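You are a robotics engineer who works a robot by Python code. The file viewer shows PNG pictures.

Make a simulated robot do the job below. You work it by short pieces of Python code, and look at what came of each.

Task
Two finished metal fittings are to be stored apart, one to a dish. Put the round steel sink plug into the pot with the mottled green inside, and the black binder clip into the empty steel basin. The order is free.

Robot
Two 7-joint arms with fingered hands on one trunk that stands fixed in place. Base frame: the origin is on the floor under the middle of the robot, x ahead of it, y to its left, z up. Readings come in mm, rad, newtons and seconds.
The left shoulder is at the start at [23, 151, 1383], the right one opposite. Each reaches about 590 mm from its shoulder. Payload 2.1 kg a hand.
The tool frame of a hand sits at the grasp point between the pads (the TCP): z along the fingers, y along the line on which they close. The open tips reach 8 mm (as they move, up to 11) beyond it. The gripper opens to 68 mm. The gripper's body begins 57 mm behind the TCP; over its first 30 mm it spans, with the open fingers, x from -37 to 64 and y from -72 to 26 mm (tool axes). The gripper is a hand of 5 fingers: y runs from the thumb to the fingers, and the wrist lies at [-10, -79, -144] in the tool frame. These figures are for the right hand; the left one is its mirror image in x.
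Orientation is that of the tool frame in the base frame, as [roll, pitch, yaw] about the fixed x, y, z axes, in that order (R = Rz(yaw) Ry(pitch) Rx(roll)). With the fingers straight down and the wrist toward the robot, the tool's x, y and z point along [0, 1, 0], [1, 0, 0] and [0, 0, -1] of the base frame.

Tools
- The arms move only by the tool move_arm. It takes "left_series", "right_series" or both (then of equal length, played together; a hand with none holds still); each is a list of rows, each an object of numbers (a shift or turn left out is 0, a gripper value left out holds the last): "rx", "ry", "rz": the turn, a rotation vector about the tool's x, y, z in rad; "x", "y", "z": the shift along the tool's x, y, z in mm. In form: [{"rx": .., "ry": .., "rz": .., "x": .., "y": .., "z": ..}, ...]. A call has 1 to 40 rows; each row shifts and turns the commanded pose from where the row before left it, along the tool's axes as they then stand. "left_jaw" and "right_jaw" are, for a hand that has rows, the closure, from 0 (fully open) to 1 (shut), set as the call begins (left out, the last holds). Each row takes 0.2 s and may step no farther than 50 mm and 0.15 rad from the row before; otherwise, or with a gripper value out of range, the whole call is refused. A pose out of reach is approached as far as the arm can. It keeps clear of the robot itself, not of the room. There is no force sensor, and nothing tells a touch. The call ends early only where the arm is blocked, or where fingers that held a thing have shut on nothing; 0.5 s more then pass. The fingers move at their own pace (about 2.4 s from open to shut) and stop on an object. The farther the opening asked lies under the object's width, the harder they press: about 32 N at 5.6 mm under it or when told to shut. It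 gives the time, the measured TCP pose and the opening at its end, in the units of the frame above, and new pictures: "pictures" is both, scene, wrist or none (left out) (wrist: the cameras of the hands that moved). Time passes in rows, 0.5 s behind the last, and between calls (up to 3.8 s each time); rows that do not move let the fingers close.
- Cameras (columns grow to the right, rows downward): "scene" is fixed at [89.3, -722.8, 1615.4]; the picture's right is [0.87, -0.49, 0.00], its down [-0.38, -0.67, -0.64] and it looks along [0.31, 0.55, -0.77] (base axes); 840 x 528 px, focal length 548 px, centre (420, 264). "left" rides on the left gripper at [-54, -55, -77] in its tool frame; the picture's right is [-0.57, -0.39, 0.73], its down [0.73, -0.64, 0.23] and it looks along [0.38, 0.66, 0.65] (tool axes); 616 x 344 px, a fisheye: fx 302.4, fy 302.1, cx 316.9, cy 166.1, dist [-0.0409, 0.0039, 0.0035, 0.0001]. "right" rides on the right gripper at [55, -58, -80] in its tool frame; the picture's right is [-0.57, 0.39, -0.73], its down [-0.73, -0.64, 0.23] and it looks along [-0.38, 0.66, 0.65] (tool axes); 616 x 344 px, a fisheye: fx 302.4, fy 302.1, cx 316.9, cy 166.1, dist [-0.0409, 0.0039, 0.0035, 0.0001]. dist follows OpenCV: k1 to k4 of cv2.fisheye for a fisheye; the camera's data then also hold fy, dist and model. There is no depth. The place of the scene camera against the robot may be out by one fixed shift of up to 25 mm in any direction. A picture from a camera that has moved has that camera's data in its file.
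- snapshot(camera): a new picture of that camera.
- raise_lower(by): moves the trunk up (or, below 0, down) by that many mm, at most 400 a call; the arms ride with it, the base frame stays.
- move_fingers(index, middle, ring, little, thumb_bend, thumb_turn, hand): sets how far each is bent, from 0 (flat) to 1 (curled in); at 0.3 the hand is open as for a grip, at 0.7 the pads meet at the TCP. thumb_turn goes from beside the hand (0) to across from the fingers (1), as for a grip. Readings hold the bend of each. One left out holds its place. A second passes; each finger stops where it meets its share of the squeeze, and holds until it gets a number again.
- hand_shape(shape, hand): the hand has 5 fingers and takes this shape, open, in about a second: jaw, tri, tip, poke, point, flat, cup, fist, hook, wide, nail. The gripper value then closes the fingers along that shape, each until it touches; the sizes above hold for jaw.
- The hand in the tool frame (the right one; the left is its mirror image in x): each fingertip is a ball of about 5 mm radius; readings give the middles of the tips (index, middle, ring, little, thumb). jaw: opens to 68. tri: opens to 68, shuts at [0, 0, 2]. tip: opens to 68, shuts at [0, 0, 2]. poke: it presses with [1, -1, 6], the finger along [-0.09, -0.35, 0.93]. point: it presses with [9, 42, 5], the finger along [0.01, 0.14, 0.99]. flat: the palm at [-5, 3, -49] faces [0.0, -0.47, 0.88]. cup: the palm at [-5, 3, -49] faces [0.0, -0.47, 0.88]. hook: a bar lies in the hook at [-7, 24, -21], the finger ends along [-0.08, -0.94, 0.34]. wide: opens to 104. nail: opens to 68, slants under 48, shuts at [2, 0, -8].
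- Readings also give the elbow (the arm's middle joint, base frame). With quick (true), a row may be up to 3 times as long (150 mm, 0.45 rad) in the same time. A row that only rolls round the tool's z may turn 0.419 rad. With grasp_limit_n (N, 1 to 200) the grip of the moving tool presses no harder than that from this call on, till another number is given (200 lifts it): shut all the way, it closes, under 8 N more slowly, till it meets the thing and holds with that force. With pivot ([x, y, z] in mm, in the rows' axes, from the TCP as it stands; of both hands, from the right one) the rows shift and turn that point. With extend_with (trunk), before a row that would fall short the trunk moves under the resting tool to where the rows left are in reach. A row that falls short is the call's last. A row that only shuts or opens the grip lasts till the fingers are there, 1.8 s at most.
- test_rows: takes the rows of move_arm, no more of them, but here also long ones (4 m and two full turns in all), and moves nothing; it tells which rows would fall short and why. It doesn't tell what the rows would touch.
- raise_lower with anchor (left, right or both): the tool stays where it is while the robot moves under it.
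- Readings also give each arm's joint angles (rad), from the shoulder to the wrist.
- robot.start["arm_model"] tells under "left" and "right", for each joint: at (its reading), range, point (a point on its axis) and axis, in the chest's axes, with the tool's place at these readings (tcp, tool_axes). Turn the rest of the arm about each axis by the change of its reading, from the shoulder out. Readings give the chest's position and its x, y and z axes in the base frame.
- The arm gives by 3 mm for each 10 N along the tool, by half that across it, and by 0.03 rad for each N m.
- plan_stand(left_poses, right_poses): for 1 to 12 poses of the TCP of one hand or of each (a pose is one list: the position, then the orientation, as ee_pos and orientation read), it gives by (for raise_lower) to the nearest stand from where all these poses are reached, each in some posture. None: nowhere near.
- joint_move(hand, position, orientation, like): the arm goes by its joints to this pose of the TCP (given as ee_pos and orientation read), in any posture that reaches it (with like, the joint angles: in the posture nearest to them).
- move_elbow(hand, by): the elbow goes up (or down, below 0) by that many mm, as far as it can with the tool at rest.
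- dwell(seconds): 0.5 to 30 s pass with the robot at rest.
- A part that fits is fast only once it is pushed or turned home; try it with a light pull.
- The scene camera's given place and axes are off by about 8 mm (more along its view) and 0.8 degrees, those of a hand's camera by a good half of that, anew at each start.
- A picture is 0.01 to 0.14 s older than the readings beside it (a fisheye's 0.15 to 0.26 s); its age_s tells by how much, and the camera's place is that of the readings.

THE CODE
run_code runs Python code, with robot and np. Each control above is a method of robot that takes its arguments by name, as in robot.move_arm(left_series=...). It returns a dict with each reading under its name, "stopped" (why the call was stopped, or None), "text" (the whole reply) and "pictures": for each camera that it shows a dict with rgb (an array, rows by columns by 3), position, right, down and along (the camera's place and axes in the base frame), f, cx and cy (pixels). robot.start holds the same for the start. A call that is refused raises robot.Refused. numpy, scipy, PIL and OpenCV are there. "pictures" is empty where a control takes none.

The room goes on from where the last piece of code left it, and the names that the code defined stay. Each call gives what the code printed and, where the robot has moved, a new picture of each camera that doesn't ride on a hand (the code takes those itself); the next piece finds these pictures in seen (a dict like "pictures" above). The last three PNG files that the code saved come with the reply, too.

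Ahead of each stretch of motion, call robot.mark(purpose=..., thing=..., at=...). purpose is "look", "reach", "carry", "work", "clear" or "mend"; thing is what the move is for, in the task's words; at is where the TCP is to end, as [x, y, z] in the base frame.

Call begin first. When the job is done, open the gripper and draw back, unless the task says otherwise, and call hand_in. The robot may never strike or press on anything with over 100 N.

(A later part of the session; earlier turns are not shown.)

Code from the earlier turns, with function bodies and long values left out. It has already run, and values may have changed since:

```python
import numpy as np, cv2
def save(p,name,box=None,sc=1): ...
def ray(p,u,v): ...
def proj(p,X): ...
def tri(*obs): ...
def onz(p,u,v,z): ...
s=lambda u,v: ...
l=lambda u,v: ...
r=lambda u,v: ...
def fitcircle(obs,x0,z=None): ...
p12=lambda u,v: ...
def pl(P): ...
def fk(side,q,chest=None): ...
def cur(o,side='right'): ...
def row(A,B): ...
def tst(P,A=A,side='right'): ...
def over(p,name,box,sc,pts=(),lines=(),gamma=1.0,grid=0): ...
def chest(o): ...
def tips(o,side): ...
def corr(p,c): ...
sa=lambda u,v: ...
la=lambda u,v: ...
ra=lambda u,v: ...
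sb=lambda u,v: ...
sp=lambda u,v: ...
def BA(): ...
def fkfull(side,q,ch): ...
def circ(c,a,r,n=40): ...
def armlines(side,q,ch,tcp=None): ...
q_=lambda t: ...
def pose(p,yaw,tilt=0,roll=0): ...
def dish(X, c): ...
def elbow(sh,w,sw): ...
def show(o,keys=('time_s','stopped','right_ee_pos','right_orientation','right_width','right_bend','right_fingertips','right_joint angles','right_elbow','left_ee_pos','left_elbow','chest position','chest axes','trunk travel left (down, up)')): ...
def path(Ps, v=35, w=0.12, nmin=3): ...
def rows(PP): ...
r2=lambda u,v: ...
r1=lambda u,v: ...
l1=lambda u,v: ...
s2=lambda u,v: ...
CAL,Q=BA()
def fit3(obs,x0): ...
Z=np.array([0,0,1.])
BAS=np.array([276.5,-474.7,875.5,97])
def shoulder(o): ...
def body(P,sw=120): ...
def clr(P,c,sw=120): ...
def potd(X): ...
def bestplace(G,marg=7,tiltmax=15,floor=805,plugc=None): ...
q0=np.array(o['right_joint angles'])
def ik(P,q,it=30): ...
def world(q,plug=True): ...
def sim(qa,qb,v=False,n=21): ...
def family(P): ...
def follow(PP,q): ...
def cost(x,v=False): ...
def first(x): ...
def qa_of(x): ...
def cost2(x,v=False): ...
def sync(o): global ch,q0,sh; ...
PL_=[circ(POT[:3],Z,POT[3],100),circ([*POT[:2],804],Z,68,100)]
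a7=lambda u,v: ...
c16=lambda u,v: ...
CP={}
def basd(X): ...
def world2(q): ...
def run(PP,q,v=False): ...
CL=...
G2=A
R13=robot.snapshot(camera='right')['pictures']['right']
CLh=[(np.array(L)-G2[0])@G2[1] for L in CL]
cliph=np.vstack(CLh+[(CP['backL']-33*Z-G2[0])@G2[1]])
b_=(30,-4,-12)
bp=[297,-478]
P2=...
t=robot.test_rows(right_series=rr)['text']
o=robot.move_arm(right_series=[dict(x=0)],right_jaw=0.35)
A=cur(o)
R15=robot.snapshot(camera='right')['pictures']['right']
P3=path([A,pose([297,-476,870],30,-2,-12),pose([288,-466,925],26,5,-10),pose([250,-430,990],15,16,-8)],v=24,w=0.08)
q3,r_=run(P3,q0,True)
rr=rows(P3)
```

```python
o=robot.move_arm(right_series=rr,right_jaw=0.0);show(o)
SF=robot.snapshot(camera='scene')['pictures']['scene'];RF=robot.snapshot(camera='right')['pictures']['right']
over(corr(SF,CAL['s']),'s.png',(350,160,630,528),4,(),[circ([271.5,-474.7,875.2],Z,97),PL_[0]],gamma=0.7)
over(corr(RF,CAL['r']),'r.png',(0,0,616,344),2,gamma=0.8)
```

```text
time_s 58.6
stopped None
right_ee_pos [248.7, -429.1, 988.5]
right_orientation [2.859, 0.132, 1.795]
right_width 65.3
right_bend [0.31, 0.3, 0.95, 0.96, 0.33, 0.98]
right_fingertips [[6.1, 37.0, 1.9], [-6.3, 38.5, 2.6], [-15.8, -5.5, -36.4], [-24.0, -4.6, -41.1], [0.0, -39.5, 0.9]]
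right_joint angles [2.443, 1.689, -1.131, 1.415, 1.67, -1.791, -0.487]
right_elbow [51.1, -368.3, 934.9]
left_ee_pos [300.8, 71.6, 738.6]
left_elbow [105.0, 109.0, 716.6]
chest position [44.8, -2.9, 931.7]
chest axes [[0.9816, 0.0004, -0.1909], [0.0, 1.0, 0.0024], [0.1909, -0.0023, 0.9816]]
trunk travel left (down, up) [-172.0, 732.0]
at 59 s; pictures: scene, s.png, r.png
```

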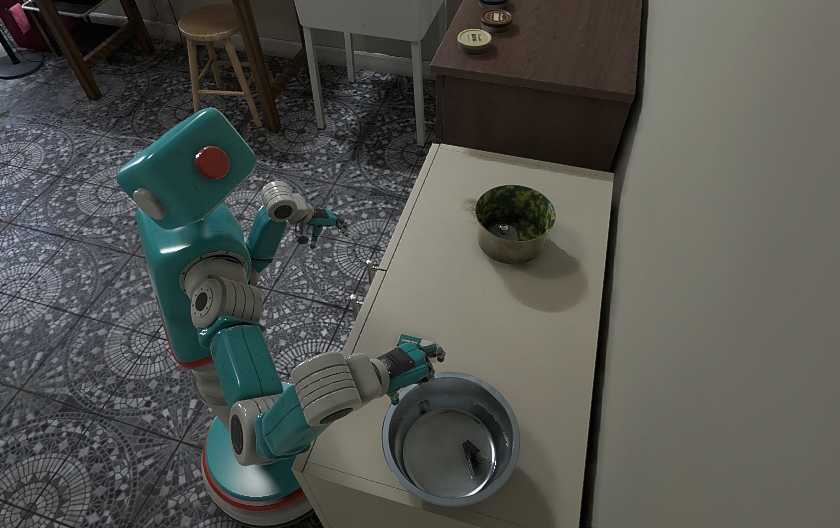

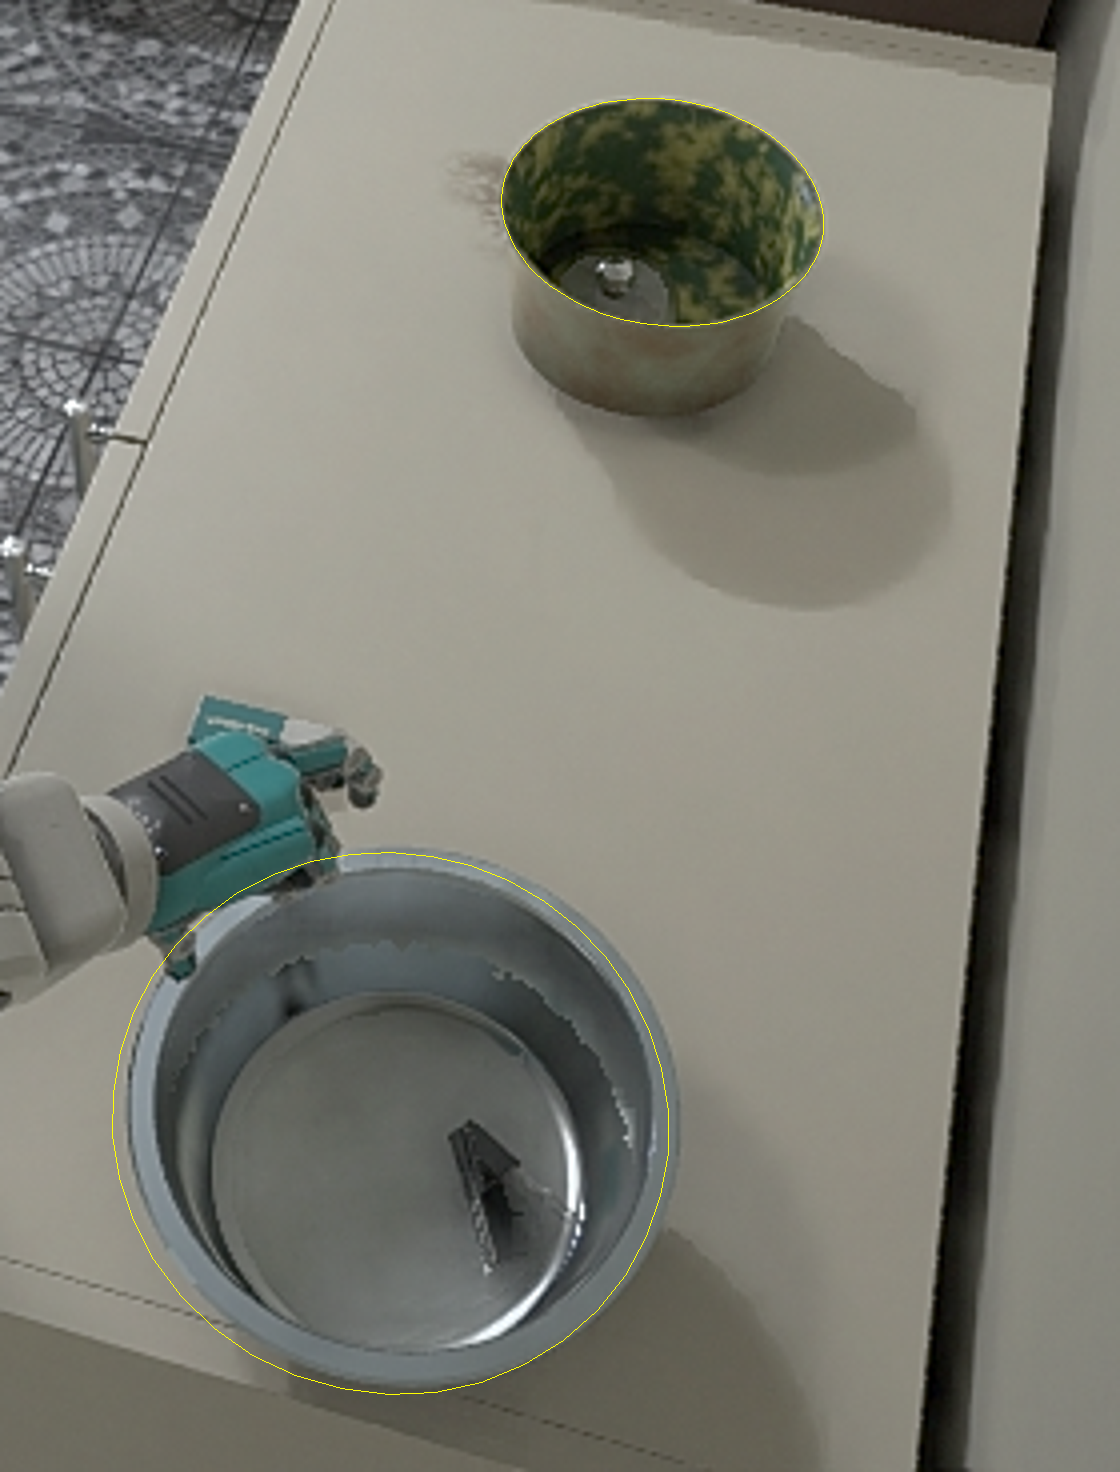

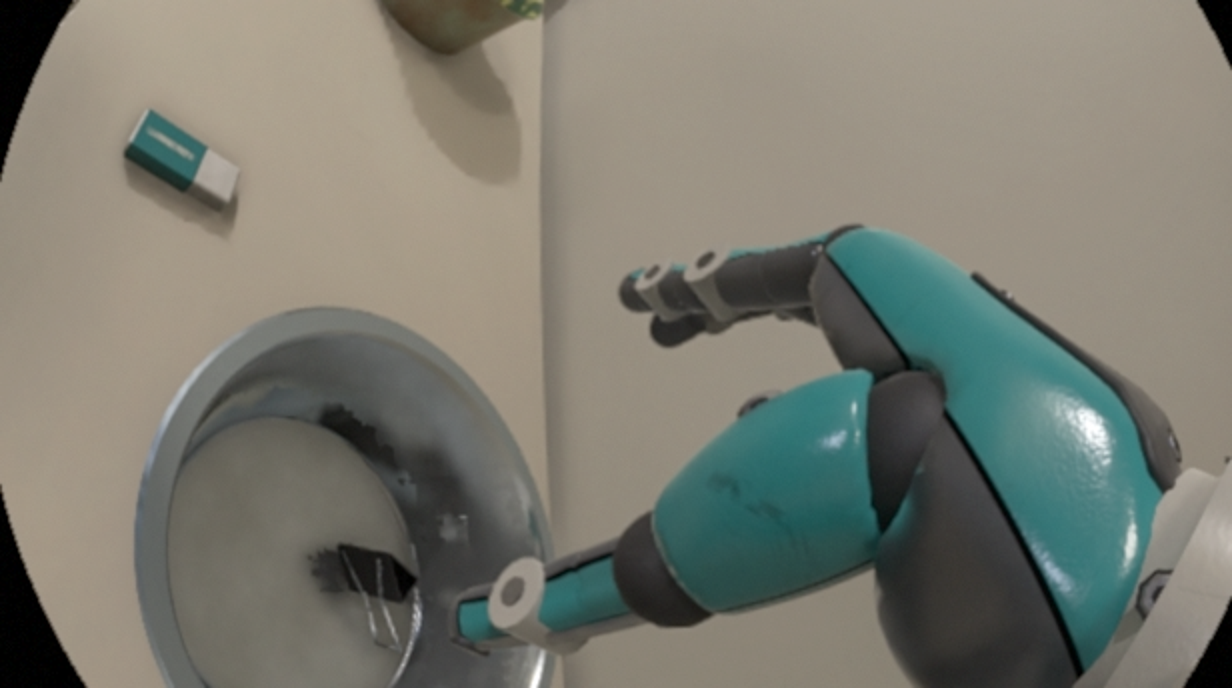

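Request:
hand_in()

```text
Handed in.
```

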